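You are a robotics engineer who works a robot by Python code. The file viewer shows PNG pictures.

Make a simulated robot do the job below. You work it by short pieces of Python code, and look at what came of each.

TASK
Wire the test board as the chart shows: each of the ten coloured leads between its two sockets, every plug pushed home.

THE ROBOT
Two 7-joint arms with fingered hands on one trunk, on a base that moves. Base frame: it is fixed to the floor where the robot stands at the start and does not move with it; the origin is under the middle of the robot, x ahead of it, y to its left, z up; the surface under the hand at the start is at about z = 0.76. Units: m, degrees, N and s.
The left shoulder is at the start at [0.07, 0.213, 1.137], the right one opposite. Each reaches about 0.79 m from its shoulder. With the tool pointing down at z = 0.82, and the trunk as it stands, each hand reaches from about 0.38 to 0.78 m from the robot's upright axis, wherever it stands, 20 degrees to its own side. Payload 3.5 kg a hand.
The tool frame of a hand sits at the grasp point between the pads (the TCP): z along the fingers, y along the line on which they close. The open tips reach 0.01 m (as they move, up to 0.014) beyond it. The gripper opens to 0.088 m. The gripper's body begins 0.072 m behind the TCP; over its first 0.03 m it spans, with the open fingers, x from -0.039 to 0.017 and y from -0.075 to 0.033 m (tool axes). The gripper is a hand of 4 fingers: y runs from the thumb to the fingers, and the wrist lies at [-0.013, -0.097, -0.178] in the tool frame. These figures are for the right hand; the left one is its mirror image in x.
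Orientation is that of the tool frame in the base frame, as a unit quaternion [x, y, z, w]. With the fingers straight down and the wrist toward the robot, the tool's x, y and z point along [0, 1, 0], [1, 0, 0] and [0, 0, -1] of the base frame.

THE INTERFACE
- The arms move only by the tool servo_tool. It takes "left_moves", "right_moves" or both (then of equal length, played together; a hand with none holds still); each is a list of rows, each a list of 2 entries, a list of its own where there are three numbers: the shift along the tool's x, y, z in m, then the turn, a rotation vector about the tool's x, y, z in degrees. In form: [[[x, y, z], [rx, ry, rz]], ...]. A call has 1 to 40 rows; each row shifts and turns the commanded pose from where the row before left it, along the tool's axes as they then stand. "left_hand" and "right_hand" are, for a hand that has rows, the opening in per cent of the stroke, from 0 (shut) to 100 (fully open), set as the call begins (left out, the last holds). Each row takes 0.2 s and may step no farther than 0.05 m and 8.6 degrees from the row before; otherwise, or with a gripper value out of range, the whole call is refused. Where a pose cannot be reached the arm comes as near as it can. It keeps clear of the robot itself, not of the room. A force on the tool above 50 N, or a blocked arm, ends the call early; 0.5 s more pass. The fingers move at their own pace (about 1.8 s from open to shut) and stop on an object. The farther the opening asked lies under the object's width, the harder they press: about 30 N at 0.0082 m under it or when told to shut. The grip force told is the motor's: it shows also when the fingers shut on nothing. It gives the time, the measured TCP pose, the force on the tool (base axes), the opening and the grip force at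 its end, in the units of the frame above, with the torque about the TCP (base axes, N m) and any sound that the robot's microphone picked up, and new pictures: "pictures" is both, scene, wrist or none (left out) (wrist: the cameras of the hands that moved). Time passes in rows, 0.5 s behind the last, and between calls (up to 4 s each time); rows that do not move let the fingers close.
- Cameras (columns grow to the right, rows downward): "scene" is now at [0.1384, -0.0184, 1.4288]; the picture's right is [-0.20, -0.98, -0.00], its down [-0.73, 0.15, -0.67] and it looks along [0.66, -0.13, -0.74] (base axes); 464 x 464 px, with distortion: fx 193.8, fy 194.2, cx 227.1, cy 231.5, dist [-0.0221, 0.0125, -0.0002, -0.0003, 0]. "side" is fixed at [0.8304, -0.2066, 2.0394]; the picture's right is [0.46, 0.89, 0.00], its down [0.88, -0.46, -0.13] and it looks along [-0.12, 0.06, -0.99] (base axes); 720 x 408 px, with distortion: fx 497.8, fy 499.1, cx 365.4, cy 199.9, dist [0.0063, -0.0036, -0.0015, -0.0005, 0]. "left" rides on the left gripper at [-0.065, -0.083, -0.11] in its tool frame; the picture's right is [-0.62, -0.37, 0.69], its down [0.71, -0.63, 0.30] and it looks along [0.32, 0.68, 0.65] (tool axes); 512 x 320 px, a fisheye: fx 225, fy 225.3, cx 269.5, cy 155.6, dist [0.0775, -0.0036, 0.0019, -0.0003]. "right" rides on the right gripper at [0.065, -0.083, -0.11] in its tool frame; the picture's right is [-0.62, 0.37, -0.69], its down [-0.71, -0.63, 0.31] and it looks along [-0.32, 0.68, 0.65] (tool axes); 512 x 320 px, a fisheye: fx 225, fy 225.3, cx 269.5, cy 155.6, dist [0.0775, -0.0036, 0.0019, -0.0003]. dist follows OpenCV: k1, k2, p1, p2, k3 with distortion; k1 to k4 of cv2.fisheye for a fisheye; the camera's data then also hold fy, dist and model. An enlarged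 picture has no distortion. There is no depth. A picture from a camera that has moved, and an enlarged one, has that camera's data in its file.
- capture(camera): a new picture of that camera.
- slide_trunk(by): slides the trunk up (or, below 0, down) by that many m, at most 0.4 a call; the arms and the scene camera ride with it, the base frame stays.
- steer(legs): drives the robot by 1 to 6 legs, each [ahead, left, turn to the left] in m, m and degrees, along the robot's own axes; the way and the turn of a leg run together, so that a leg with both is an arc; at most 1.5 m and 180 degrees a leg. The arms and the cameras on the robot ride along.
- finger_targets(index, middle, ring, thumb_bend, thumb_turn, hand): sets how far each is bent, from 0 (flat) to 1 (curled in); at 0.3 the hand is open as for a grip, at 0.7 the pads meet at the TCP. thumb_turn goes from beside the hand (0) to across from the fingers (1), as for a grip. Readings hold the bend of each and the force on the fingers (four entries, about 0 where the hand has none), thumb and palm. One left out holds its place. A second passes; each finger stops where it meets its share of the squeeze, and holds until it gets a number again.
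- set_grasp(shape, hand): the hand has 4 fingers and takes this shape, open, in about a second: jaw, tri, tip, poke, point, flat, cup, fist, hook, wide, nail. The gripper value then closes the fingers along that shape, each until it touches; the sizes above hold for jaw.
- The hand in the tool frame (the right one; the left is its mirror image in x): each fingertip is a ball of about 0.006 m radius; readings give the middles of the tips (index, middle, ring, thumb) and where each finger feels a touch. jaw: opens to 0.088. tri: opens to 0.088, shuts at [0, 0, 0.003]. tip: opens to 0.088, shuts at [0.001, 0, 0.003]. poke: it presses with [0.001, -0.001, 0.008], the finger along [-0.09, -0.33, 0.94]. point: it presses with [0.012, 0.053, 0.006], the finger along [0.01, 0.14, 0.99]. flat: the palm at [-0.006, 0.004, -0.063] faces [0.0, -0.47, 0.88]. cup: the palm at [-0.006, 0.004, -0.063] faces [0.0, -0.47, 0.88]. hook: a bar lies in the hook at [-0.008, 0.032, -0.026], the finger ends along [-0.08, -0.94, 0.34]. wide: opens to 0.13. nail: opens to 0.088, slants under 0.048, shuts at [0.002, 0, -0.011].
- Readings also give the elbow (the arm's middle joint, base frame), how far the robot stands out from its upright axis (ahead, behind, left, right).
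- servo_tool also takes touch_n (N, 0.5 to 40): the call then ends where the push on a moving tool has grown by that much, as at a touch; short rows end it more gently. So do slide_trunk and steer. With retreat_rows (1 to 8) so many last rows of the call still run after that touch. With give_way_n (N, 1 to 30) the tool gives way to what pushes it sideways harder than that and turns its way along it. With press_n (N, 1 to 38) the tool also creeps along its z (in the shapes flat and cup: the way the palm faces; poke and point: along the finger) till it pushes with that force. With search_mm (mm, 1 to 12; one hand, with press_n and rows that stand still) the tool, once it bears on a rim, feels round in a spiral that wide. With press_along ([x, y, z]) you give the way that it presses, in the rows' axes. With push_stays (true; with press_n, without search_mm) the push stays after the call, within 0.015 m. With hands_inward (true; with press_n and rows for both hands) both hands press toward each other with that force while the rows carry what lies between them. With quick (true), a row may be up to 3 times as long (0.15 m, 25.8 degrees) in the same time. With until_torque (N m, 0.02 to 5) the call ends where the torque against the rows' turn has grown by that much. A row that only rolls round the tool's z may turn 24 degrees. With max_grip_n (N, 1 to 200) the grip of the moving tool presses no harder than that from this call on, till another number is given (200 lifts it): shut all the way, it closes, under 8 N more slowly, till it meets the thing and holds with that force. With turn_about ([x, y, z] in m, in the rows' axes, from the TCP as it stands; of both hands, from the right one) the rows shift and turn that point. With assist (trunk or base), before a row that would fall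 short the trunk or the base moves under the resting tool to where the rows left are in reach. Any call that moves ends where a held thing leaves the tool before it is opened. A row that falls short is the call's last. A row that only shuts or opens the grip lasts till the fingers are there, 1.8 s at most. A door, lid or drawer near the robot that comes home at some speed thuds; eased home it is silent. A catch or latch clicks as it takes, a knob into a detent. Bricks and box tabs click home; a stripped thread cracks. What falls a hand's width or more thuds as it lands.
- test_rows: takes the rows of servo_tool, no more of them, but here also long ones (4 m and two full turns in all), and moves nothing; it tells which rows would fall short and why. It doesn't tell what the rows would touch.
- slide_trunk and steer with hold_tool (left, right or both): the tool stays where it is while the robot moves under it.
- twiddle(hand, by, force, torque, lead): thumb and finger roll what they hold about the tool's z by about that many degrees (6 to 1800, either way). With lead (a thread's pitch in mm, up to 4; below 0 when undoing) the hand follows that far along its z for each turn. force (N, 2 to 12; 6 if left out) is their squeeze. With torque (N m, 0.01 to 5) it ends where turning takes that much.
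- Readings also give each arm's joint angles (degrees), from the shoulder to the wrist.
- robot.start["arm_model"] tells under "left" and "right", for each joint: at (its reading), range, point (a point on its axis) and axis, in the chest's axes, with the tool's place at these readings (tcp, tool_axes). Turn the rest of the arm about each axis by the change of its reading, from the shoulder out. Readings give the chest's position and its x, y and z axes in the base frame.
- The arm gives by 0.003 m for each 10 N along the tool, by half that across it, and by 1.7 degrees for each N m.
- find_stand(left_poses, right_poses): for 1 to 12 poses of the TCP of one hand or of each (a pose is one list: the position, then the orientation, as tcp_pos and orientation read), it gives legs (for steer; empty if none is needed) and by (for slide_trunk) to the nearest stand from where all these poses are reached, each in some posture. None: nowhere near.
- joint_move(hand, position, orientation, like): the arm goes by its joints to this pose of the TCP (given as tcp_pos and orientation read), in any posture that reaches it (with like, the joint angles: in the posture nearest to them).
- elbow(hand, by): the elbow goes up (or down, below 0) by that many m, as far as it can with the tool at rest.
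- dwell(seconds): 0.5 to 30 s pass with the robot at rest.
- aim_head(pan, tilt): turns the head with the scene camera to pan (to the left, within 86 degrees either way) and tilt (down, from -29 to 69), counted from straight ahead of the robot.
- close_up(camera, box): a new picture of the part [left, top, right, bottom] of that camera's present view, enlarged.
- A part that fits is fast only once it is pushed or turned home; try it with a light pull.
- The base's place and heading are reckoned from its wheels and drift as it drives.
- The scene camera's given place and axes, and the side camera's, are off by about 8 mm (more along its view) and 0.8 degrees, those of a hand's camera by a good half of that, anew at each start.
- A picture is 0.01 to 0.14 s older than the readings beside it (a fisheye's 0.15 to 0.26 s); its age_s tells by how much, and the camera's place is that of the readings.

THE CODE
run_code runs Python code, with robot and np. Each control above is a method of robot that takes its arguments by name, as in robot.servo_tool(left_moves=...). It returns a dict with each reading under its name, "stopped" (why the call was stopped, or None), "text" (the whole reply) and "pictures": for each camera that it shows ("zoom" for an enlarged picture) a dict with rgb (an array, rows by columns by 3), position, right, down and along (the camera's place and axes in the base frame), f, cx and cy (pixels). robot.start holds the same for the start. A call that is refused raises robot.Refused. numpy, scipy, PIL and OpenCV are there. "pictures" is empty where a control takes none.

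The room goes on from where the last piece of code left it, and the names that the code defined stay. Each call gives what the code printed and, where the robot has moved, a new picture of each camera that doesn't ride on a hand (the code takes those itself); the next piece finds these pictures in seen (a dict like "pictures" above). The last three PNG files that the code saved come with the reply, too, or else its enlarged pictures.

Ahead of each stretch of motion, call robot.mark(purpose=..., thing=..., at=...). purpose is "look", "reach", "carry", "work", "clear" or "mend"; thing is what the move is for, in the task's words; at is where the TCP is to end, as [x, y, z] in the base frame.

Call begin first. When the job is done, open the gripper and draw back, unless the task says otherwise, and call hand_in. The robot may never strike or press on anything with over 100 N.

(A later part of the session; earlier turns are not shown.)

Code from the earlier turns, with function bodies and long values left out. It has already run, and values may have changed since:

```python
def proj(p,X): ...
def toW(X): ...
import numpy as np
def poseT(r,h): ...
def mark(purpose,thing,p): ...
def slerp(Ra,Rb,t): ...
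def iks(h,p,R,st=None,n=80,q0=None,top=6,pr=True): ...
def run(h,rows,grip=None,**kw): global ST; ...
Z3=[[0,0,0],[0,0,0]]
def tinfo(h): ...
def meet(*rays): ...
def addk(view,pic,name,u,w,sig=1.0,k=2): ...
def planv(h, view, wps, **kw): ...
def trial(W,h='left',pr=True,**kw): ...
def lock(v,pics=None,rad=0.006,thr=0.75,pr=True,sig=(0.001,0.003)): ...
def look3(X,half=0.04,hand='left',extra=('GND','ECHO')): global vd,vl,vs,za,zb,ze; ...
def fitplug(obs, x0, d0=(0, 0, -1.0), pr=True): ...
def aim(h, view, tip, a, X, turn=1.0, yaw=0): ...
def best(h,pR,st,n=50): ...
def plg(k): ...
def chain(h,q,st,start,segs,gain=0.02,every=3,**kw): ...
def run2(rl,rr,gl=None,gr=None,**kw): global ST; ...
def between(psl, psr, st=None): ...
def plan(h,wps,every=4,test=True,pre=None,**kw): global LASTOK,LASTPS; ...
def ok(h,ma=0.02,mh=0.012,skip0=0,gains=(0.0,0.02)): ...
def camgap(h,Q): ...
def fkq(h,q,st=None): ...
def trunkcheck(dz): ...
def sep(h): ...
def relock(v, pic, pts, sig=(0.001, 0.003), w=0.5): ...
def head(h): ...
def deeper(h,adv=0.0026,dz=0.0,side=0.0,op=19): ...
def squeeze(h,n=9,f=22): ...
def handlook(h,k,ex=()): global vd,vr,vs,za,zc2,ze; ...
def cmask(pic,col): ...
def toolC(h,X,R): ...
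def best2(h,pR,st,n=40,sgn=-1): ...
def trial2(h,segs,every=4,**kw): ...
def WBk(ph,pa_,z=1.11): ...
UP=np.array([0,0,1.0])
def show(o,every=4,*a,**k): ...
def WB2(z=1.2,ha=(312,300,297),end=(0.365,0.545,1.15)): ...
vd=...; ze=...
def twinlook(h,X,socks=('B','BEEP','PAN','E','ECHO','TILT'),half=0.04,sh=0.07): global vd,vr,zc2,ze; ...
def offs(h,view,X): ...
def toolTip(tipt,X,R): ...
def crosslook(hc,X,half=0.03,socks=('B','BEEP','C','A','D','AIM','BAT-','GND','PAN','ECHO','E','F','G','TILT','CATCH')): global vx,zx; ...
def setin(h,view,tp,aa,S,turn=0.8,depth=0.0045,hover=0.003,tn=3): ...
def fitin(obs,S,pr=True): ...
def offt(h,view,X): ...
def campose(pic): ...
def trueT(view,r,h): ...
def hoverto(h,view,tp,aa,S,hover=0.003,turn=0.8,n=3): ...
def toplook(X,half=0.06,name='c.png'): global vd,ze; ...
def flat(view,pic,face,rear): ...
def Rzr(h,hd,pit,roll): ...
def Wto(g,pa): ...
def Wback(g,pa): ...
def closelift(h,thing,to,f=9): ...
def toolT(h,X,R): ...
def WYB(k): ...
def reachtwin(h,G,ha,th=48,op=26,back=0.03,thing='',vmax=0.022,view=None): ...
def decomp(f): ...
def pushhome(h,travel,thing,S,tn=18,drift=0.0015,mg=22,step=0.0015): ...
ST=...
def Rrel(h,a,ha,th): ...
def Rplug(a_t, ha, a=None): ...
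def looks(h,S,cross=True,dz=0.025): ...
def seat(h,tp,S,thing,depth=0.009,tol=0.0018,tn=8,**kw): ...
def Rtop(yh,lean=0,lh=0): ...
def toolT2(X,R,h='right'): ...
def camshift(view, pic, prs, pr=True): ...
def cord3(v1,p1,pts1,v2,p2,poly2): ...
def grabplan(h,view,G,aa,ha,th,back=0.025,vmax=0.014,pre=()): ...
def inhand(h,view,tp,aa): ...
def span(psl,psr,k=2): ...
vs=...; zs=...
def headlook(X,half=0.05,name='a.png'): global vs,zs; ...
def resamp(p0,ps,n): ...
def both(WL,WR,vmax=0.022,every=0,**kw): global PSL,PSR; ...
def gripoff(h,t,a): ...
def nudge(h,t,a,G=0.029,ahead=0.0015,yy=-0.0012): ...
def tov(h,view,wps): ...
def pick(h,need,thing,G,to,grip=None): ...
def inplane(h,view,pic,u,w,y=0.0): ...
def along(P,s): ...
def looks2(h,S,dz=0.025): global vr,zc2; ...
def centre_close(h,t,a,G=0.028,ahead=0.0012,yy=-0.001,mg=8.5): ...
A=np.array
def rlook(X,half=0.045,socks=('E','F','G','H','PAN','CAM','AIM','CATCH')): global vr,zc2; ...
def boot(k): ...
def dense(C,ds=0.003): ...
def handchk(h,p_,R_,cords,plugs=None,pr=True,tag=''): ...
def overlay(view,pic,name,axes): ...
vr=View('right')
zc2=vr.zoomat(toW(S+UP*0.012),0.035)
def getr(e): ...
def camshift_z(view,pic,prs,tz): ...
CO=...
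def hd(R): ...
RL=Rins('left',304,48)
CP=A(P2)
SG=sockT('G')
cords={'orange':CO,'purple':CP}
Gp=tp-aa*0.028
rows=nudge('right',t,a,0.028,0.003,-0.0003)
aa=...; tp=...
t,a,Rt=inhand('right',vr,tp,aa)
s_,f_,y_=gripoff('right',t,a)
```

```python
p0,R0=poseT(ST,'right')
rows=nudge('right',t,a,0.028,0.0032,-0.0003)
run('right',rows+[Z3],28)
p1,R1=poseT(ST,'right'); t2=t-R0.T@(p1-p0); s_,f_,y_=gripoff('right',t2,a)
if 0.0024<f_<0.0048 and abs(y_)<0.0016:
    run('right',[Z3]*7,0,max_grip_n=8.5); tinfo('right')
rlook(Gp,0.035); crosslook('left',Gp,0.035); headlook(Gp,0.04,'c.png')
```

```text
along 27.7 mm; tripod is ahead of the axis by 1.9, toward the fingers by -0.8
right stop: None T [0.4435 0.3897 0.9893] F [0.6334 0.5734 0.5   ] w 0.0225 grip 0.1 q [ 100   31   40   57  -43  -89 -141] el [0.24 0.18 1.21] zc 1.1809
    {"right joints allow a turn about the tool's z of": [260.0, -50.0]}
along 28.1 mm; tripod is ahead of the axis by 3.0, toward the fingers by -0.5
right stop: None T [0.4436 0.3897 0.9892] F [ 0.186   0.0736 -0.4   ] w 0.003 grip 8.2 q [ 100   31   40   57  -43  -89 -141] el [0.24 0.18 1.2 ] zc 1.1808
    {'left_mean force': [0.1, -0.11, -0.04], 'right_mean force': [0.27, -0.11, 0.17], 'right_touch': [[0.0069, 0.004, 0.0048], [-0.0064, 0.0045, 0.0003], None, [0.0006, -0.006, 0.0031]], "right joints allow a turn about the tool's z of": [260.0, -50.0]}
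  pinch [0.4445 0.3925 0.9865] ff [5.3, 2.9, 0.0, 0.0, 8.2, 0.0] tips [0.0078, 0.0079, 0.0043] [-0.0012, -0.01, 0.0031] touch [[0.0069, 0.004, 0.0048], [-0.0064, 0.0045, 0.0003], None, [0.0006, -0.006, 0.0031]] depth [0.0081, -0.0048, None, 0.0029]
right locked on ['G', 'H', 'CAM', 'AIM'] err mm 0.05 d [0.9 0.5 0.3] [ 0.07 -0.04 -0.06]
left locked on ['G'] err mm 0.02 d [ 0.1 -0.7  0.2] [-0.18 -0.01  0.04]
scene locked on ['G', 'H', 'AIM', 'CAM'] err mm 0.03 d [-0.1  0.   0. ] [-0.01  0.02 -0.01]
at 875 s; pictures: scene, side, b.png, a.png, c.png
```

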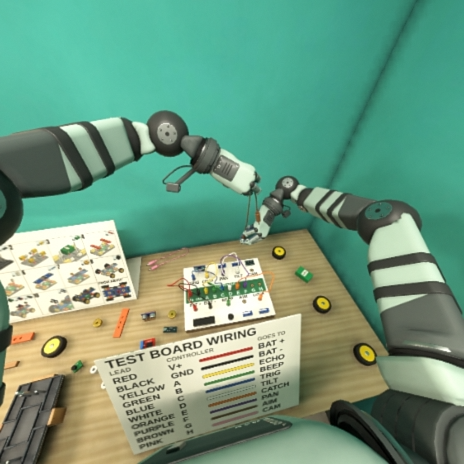

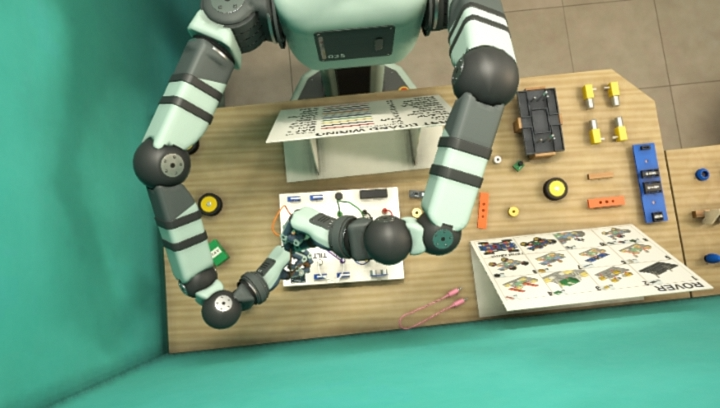

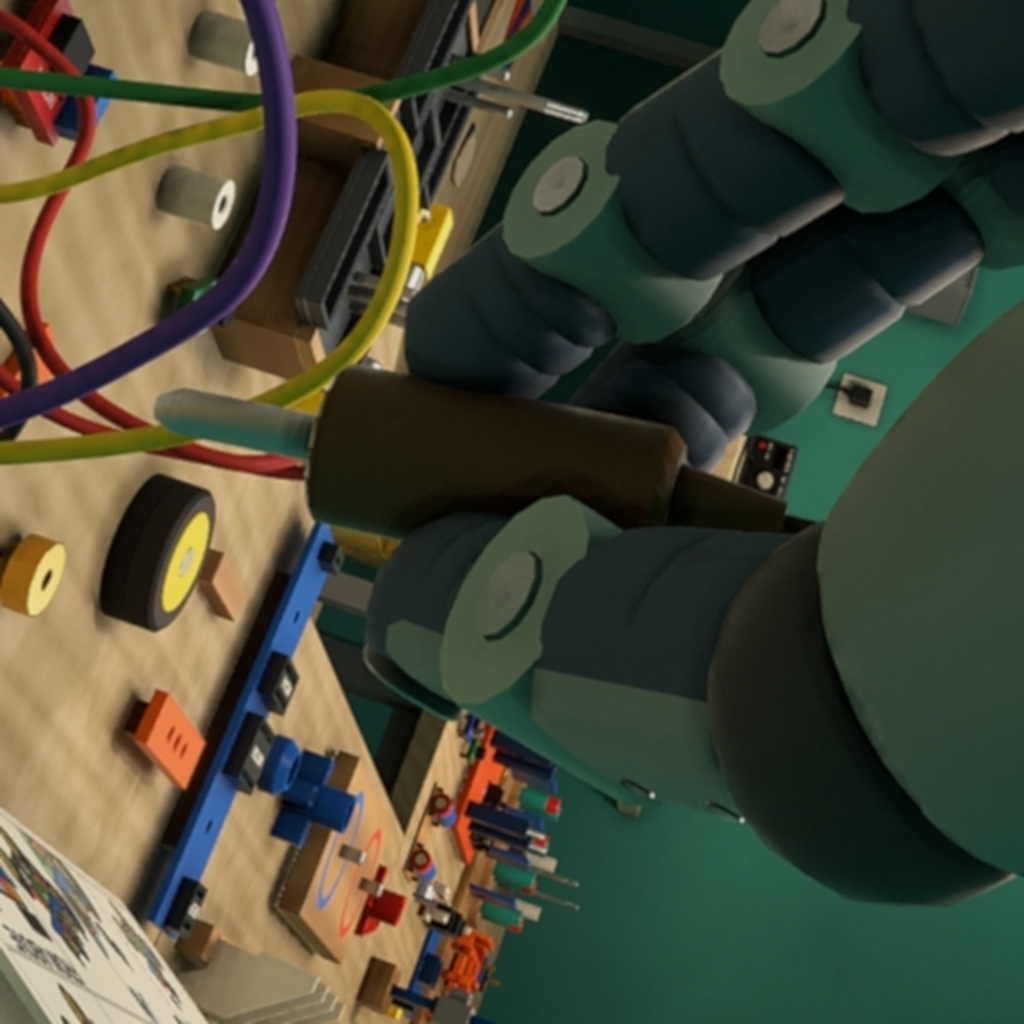

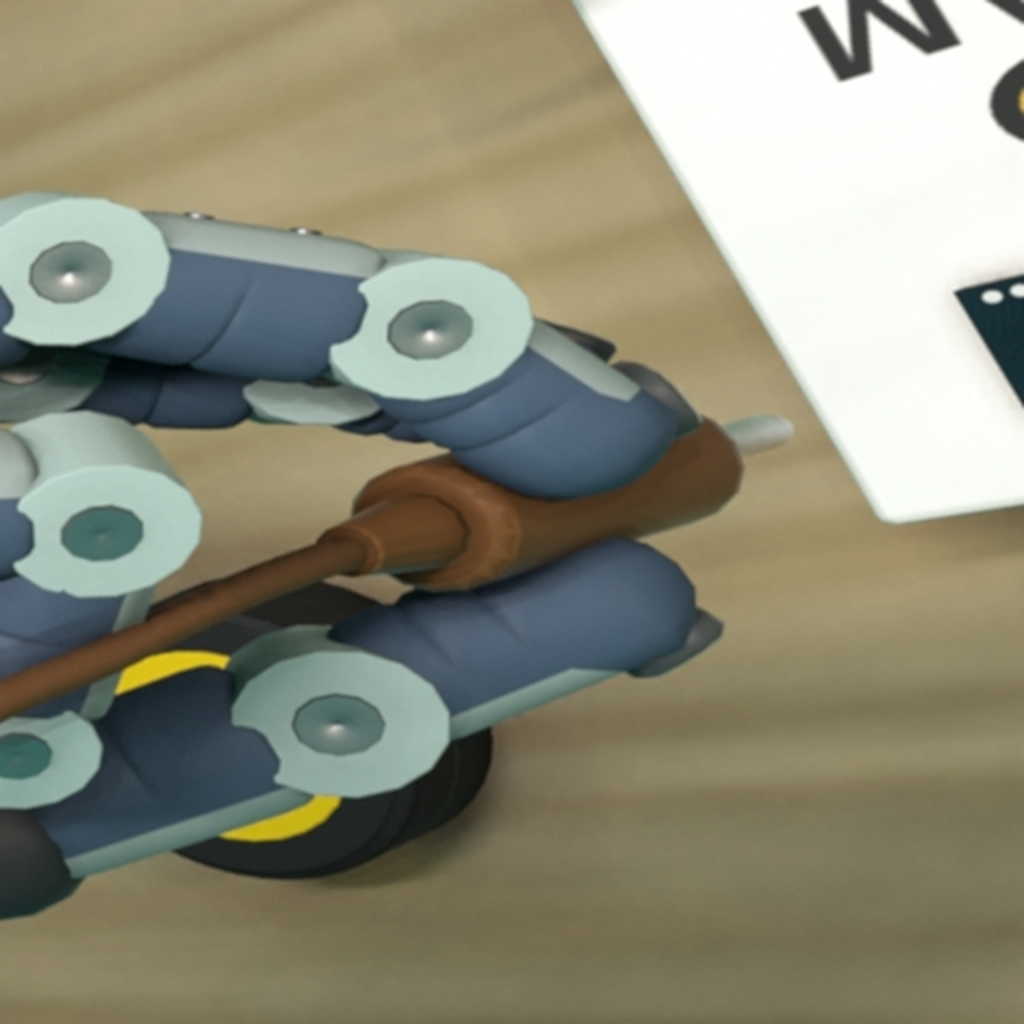

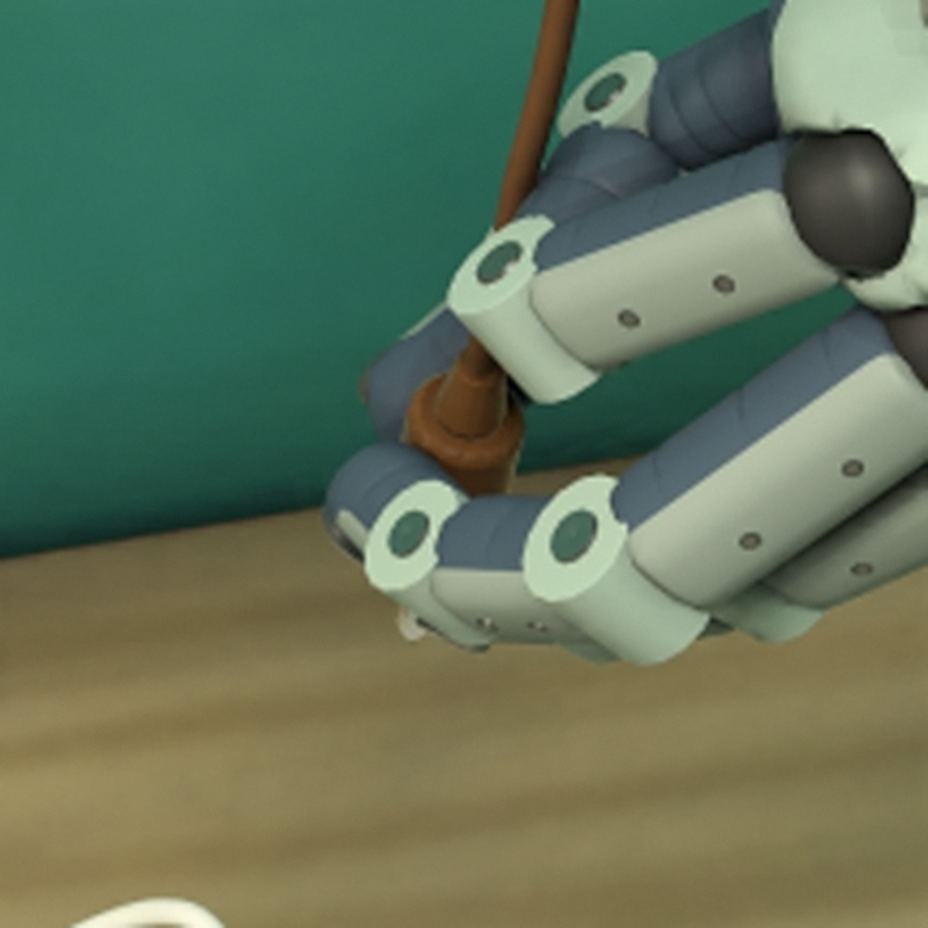

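```python
tp,aa=fitplug([(vs,zs,'tip',410,637),(vs,zs,'rear',467,428),(vr,zc2,'tip',156,411),(vr,zc2,'face',335,444),(vx,zx,'tip',790,428),(vx,zx,'boot',356,548),(vx,zx,'rear',440,524)],tp)
tR,aR,Rt=inhand('right',vr,tp,aa); gripoff('right',tR,aR)
overlay(vr,zc2,'b.png',[(tp,aa,(255,0,0))]); overlay(vx,zx,'a.png',[(tp,aa,(255,0,0))])
for ha in (70,80,90,100):
    R=Rplug(aR,ha); p,_=toolTip(tR,SG-UP*0.0135,R)
    handchk('right',p,R,cords,tag='G ha %d:'%(ha)); iks('right',p,R,top=1)
```

```text
plug tip [0.4473 0.3917 0.961 ] dir [ 0.099  0.066 -0.993] tilt 6.9 heading 34 max res mm 0.57
in tool [ 0.0202 -0.0048  0.0215] [ 0.665  -0.1356  0.7344] th 42.7
along 27.9 mm; tripod is ahead of the axis by 3.0, toward the fingers by 0.7
G ha 70: CATCH 12 | F 5 | orange -18 at [0.365 0.314 0.891] (tool [-0.017 -0.003 -0.09 ]) len 45
  ik [ 79  39  65  64  46 -65 143] jm 29 cl 0.100 chart self 0.13 [0.22 0.15 1.12]
G ha 80: CATCH 12 | F 7 | orange -11 at [0.367 0.316 0.89 ] (tool [-0.016  0.005 -0.087]) len 51
  ik [ 82  26  53  51  55 -78 127] jm 29 cl 0.078 chart self 0.10 [0.25 0.21 1.13]
G ha 90: F 9 | orange -7 at [0.37  0.335 0.885] (tool [-0.027  0.012 -0.071]) len 42
  ik [ 86  22  36  51  25 -87 145] jm 27 cl 0.078 chart self 0.10 [0.26 0.22 1.14]
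G ha 100: F 11 | orange -11 at [0.37  0.335 0.885] (tool [-0.027  0.016 -0.07 ]) len 30
  ik [ 84  14  28  42  19 -97 142] jm 18 cl 0.064 chart self 0.08 [0.27 0.26 1.13]
at 875 s; pictures: b.png, a.png
```

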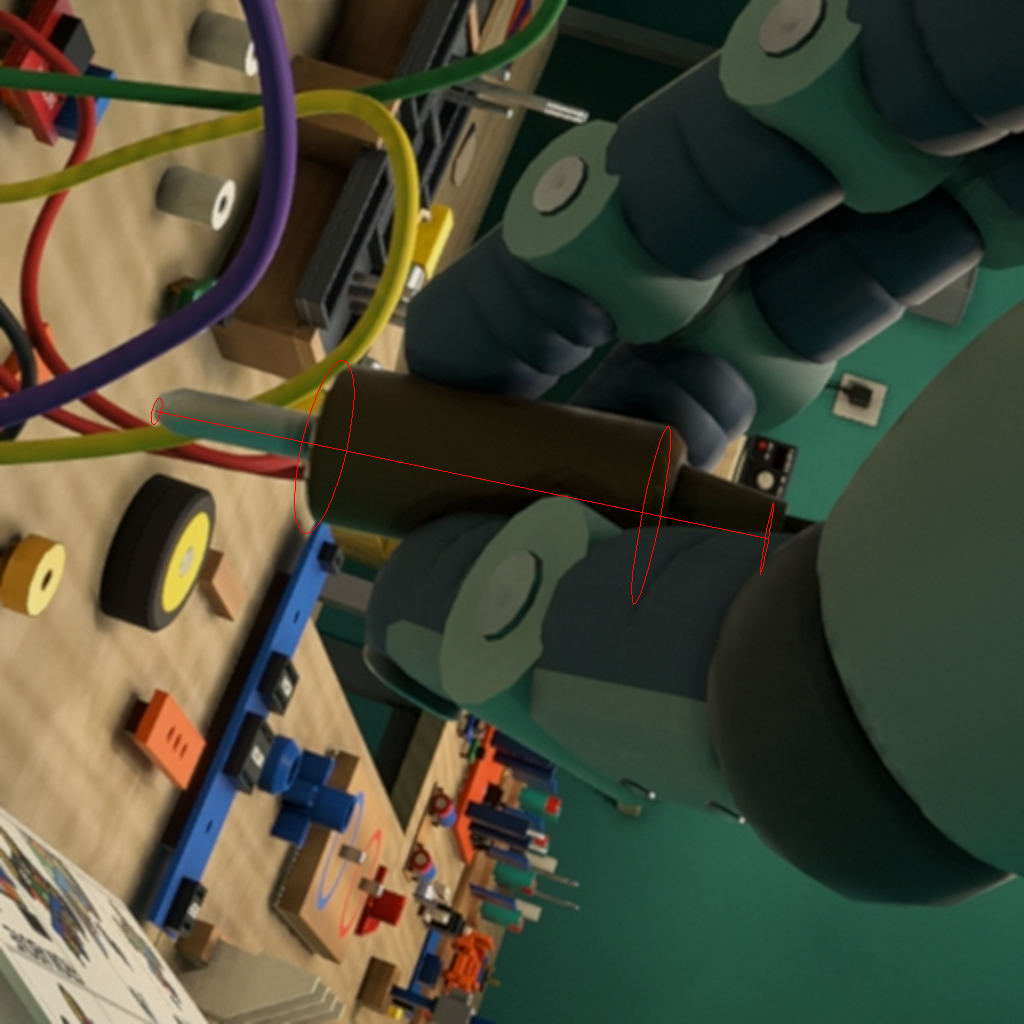

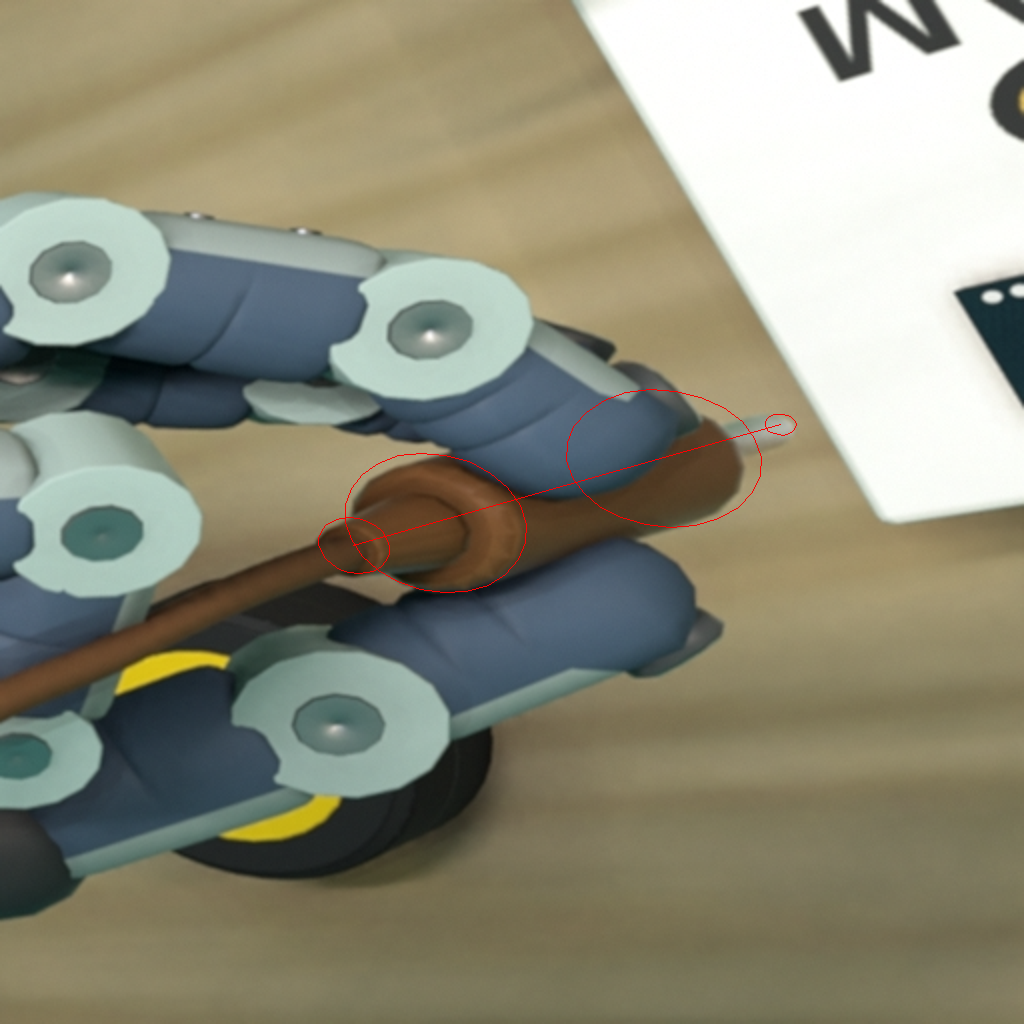

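```python
CW=A([[0.378,0.445,0.835],[0.385,0.447,0.87],[0.41,0.452,0.885],[0.44,0.458,0.89],[0.47,0.455,0.89],[0.487,0.435,0.89],[0.478,0.41,0.885],[0.455,0.40,0.865],[0.44,0.401,0.835]])
wh=[(240,560),(246,525),(215,470),(165,430),(140,385),(135,330),(150,270),(180,222),(230,185),(285,162),(315,180),(335,240),(345,300),(340,350)]
print(CW.shape)
cords={'orange':CO,'purple':CP,'white':CW}
pt_,Rt=trueT(vr,ST,'right')
Rh=Rplug(aR,86)
tips=[(A([0.440,0.365,0.935]),0.35),(A([0.428,0.351,0.875]),0.75),(A([0.416,0.351,0.828]),1),(A([0.395,0.356,0.809]),1),(SG+UP*0.008,1)]
WT=[toolTip(tR,X_,slerp(Rt,Rh,f)) for X_,f in tips]
for (p,R) in WT: handchk('right',p,R,cords,tag=str(np.round(p,3)))
WR=tov('right',vr,WT)
WL=[(A([0.402,0.388,1.165]),RL),(A([0.388,0.388,1.105]),RL),(A([0.372,0.392,1.055]),RL),(A([0.358,0.395,1.035]),RL),(A([0.35,0.395,1.03]),RL)]
rl,rr,good,d=both(WL,WR,vmax=0.018); print(good,d,len(rr))
```

```text
(9, 3)
[0.437 0.364 0.965] 
[0.427 0.351 0.905] 
[0.415 0.352 0.858] 
[0.394 0.357 0.839] orange -4 at [0.365 0.314 0.891] (tool [ 0.003  0.026 -0.069]) len 30
[0.376 0.362 0.835] F 14 | orange -2 at [0.365 0.314 0.891] (tool [-0.     0.008 -0.074]) len 18
gain 0.0 arm 0.166 chart @10 hand 0.114 chart @12 maxerr 0.000 end q [ 132  -15   11   95  -61  -12 -116]
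gain 0.02 arm 0.160 chart @12 hand 0.114 chart @12 maxerr 0.000 end q [ 125    5   37   99  -27  -23 -132]
13 rows: every row is in reach
gain 0.0 arm 0.070 chart @9 hand 0.017 plugs @13 maxerr 0.000 end q [  83   27   28   51  -51  -85 -148]
gain 0.02 arm 0.069 chart @10 hand 0.017 plugs @13 maxerr 0.000 end q [  83   27   28   50  -53  -86 -146]
14 rows: every row is in reach
arms apart 0.107 @13
hand distance [0.207 0.204 0.207 0.21  0.213 0.213 0.202]
True 0.10668778742274923 14
at 875 s; pictures: scene, side
```

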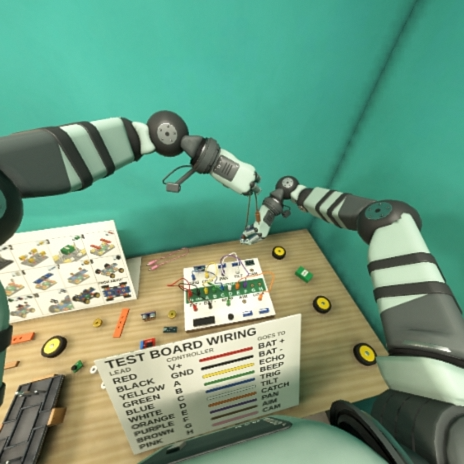

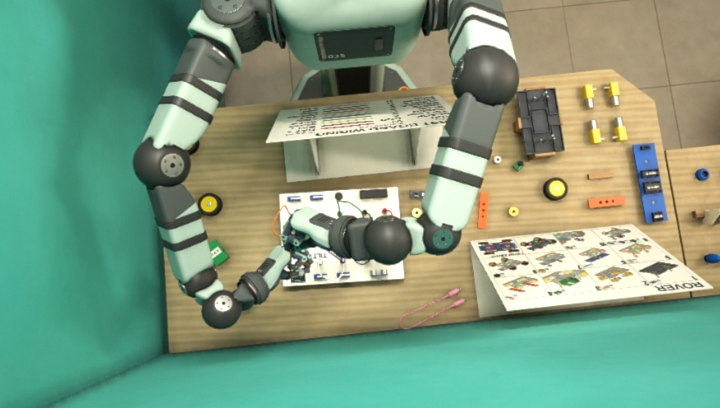

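```python
mark('carry','brown plug',WR[-1][0])
run2(rl+[Z3]*2,rr+[Z3]*2); tinfo('right')
X=SG+UP*0.02
rlook(X,0.035); crosslook('left',X,0.04); toplook(X,0.04,'c.png')
```

```text
left stop: None T [0.3485 0.3939 1.0304] F [ 0.5385 -0.0019 -0.4   ] w 0.0 grip 6.7 q [ 132  -11   17   97  -54  -14 -120] el [0.22 0.68 1.35] zc 1.1821
    {'left_mean force': [-0.06, -0.07, -0.05], 'right_mean force': [0.04, -0.08, 0.3], 'right_touch': [[0.0063, 0.0048, 0.0056], [-0.0056, 0.0053, 0.0012], None, [-0.001, -0.0069, 0.0032]], "left joints allow a turn about the tool's z of": [20.0, -190.0], "right joints allow a turn about the tool's z of": [360.0, -40.0]}
right stop: None T [0.376  0.3591 0.8342] F [1.3191 0.1996 1.    ] w 0.0026 grip 8.6 q [  85   27   25   52  -53  -84 -147] el [0.25 0.2  1.13] zc 1.1821
    {'left_mean force': [-0.06, -0.07, -0.05], 'right_mean force': [0.04, -0.08, 0.3], 'right_touch': [[0.0063, 0.0048, 0.0056], [-0.0056, 0.0053, 0.0012], None, [-0.001, -0.0069, 0.0032]], "left joints allow a turn about the tool's z of": [20.0, -190.0], "right joints allow a turn about the tool's z of": [360.0, -40.0]}
  pinch [0.3765 0.3617 0.8312] ff [5.4, 3.1, 0.0, 0.0, 9.0, 0.0] tips [0.0078, 0.0079, 0.0043] [-0.0013, -0.0096, 0.0034] touch [[0.0063, 0.0048, 0.0056], [-0.0056, 0.0053, 0.0012], None, [-0.001, -0.0069, 0.0032]] depth [0.0077, -0.0035, None, 0.0026]
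right locked on ['H', 'CAM', 'G', 'AIM'] err mm 0.04 d [1.7 0.8 0.2] [ 0.01  0.11 -0.12]
left locked on ['AIM'] err mm 0.02 d [ 0.2 -1.3  0.5] [-0.2  -0.01  0.05]
side locked on ['CAM'] err mm 0.00 d [ 0. -0. -0.] [-0.   -0.01  0.  ]
at 878 s; pictures: scene, side, b.png, a.png, c.png
```

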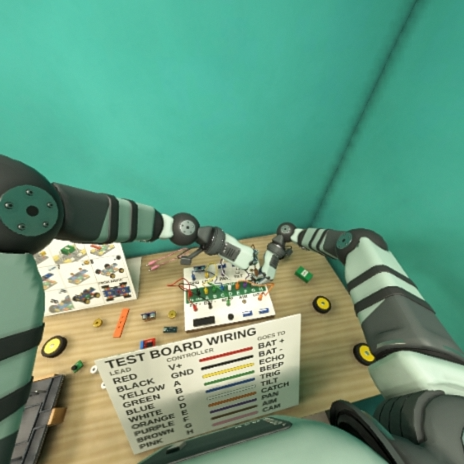

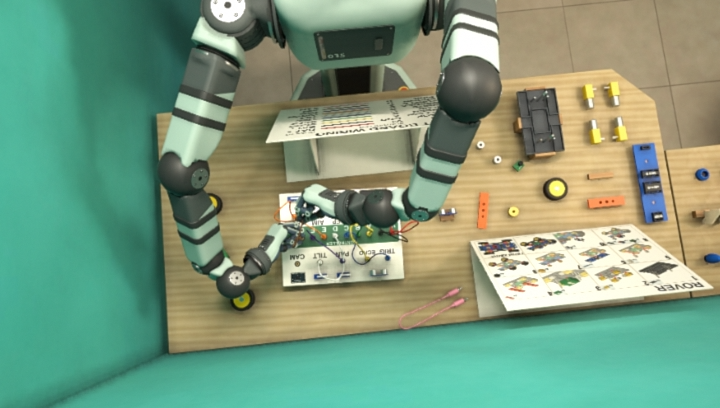

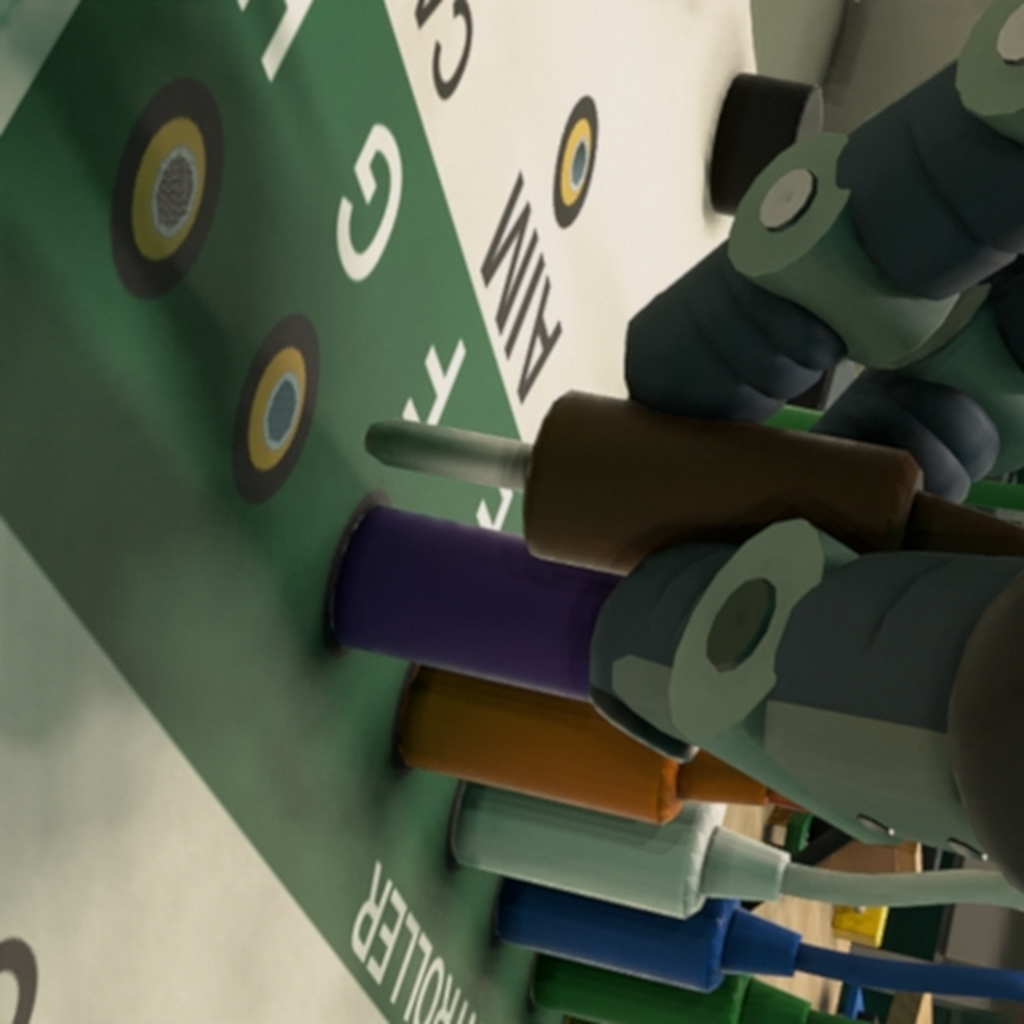

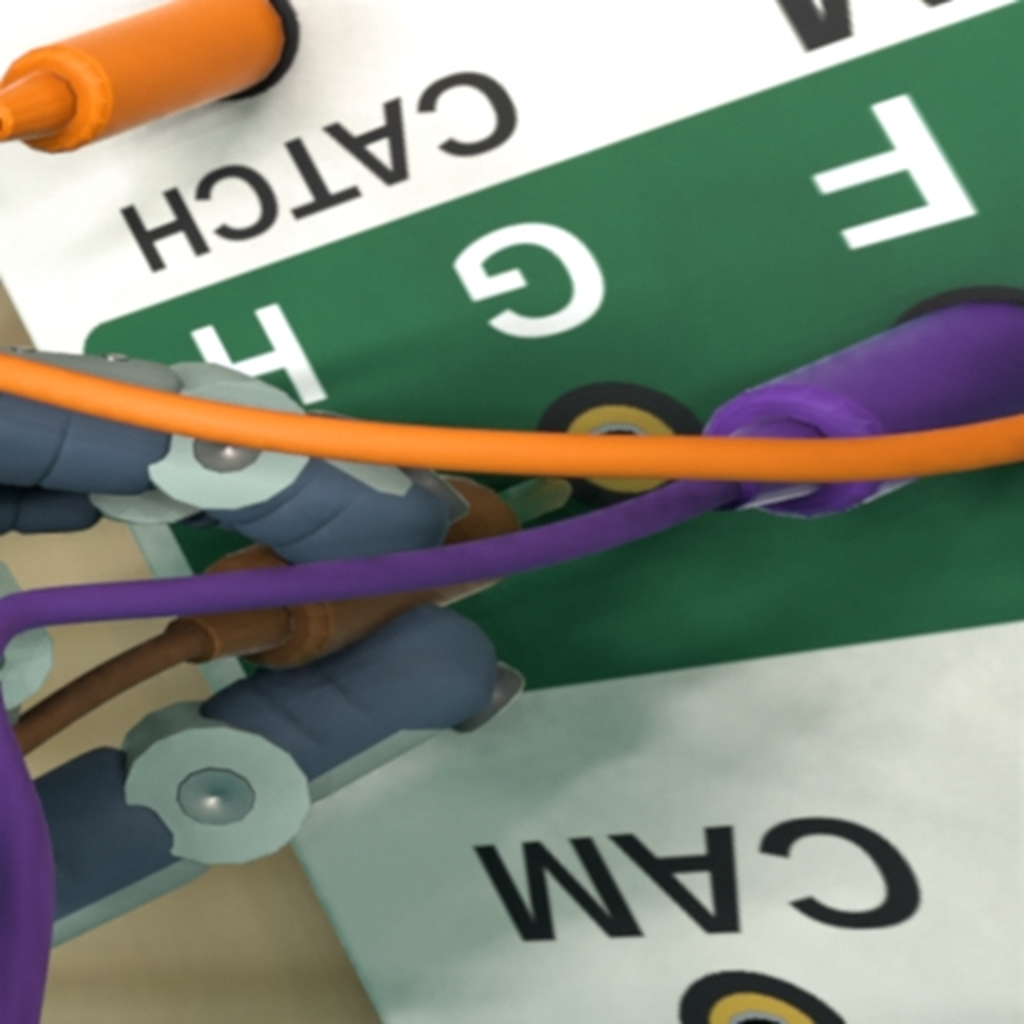

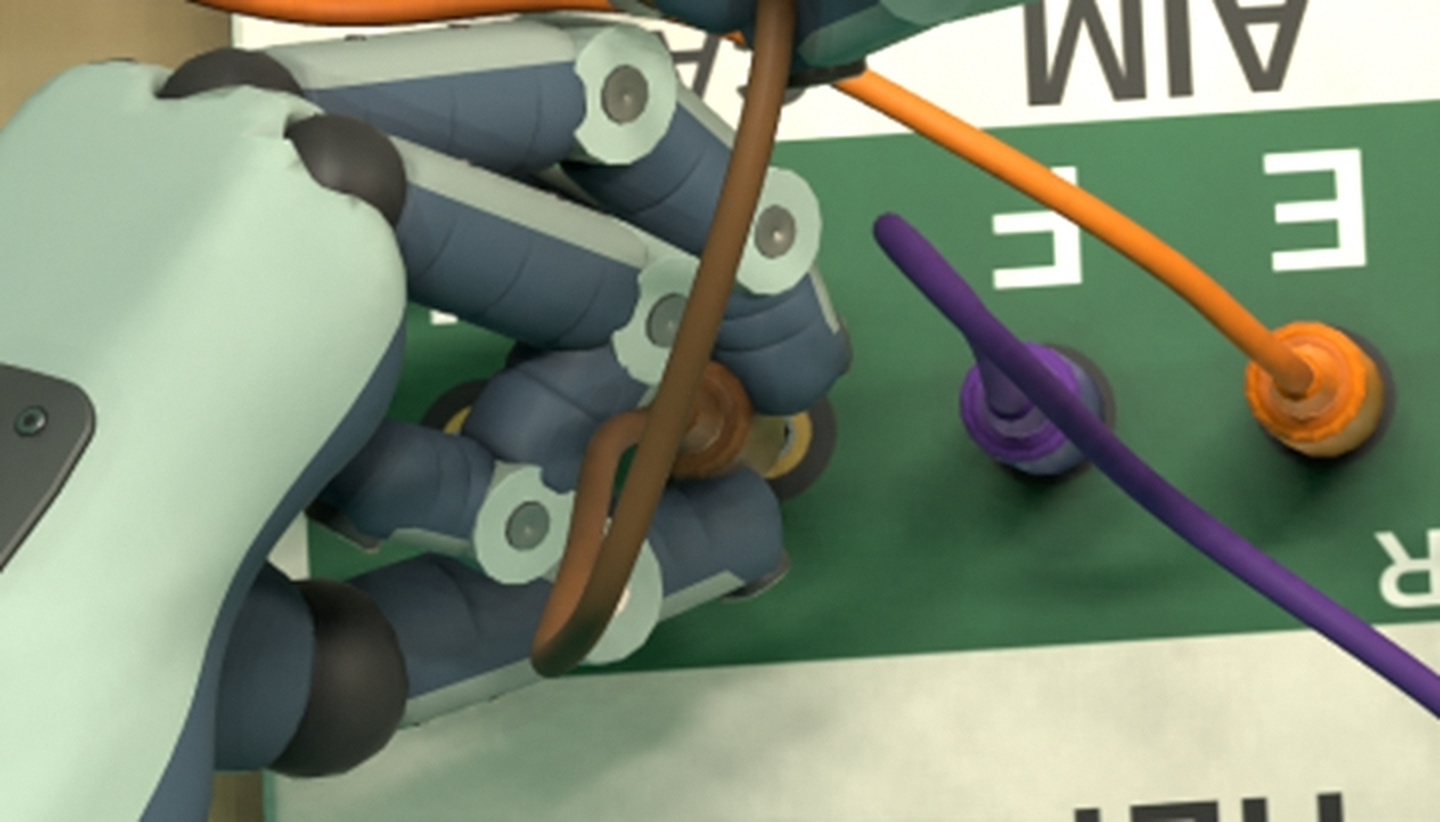

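```python
def px(view,pic,X): return np.round(np.ravel(proj(view.fix(pic),toW(A(X))))*2+0.5,1)
print('G in right',px(vr,zc2,SG),'left',px(vx,zx,SG),'top',px(vd,ze,SG))
tp,aa=fitplug([(vr,zc2,'tip',366,440),(vr,zc2,'face',553,473),(vx,zx,'tip',568,486),(vx,zx,'boot',190,638),(vx,zx,'rear',270,612),(vd,ze,'rear',696,420)],SG+UP*0.008)
print((SG-tp)*1000); inhand('right',vr,tp,aa)
overlay(vr,zc2,'b.png',[(tp,aa,(255,0,0))]); overlay(vx,zx,'a.png',[(tp,aa,(255,0,0))])
```

```text
G in right [279.  406.9] left [621.3 445.5] top [763.3 428.5]
plug tip [0.378  0.3605 0.8055] dir [ 0.006  0.022 -1.   ] tilt 1.3 heading 74 max res mm 0.71
[-1.4635  0.5959 -8.0307]
in tool [ 0.0194 -0.0044  0.0205] [ 0.6446 -0.1321  0.753 ] th 41.1
at 878 s; pictures: b.png, a.png
```

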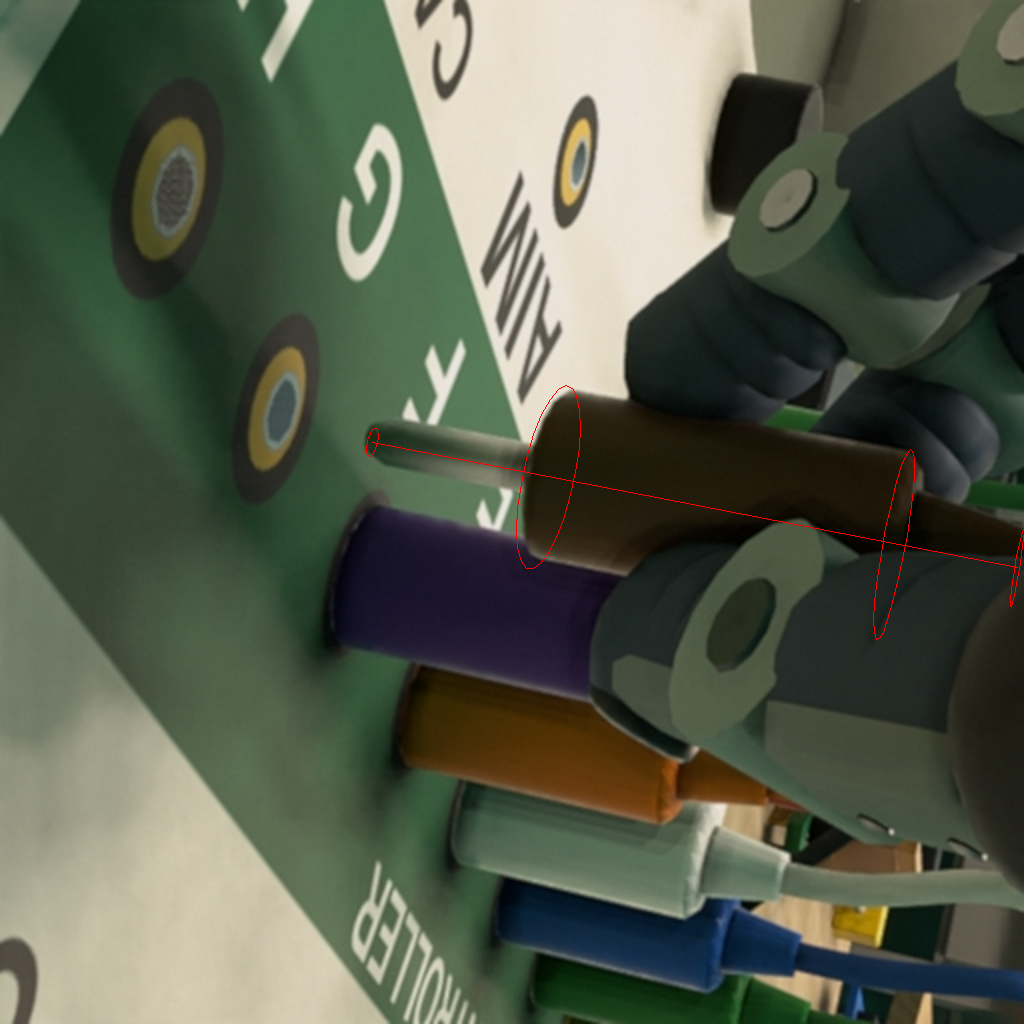

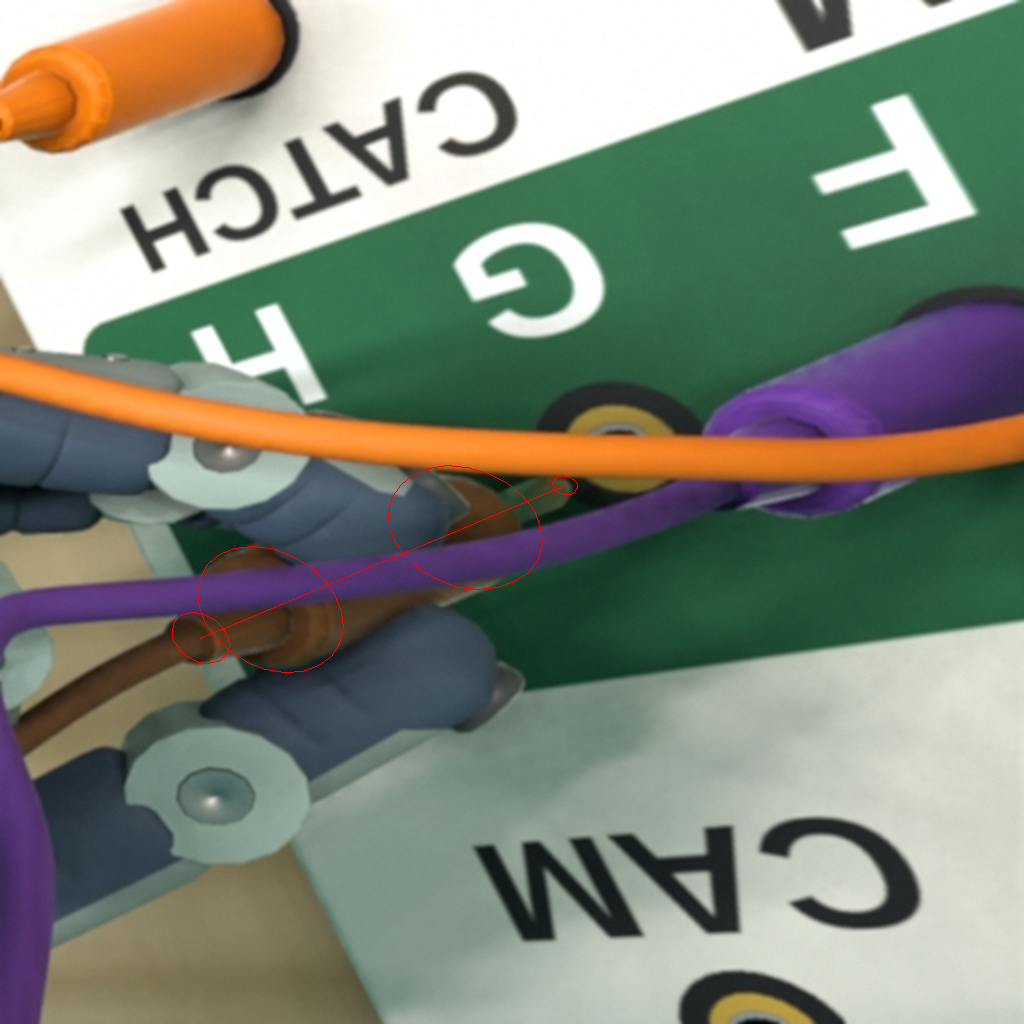

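```python
rows=hoverto('right',vr,tp,aa,SG)
mark('carry','brown plug',SG+UP*0.031)
run('right',rows+[Z3]*2,None); tinfo('right')
X=SG+UP*0.015
rlook(X,0.03); crosslook('left',X,0.035)
print('G in right',px(vr,zc2,SG),'left',px(vx,zx,SG))
```

```text
move [-1.3  1.1 -5. ]
right stop: None T [0.3752 0.3608 0.8288] F [ 0.5598  0.7594 -0.1   ] w 0.0026 grip 8.1 q [  85   26   24   52  -53  -83 -147] el [0.25 0.2  1.13] zc 1.1821
    {'left_mean force': [-0.02, 0.12, 0.28], 'right_mean force': [-0.07, -0.02, 0.01], 'right_touch': [[0.0054, 0.0051, 0.0052], [-0.0067, 0.0046, 0.0014], None, [-0.0014, -0.0065, 0.0029]], "right joints allow a turn about the tool's z of": [360.0, -40.0]}
  pinch [0.3757 0.3634 0.8258] ff [5.4, 3.1, 0.1, 0.0, 9.1, 0.1] tips [0.0078, 0.0079, 0.0043] [-0.0013, -0.0096, 0.0034] touch [[0.0054, 0.0051, 0.0052], [-0.0067, 0.0046, 0.0014], None, [-0.0014, -0.0065, 0.0029]] depth [0.0067, -0.0039, None, 0.0021]
right locked on ['CAM', 'H'] err mm 0.02 d [0.8 1.4 1.7] [ 0.15  0.08 -0.1 ]
left locked on ['AIM'] err mm 0.02 d [ 0.2 -1.2  0.4] [-0.18 -0.01  0.05]
G in right [267.2 423.9] left [612.9 449.5]
at 880 s; pictures: scene, side, b.png, a.png
```

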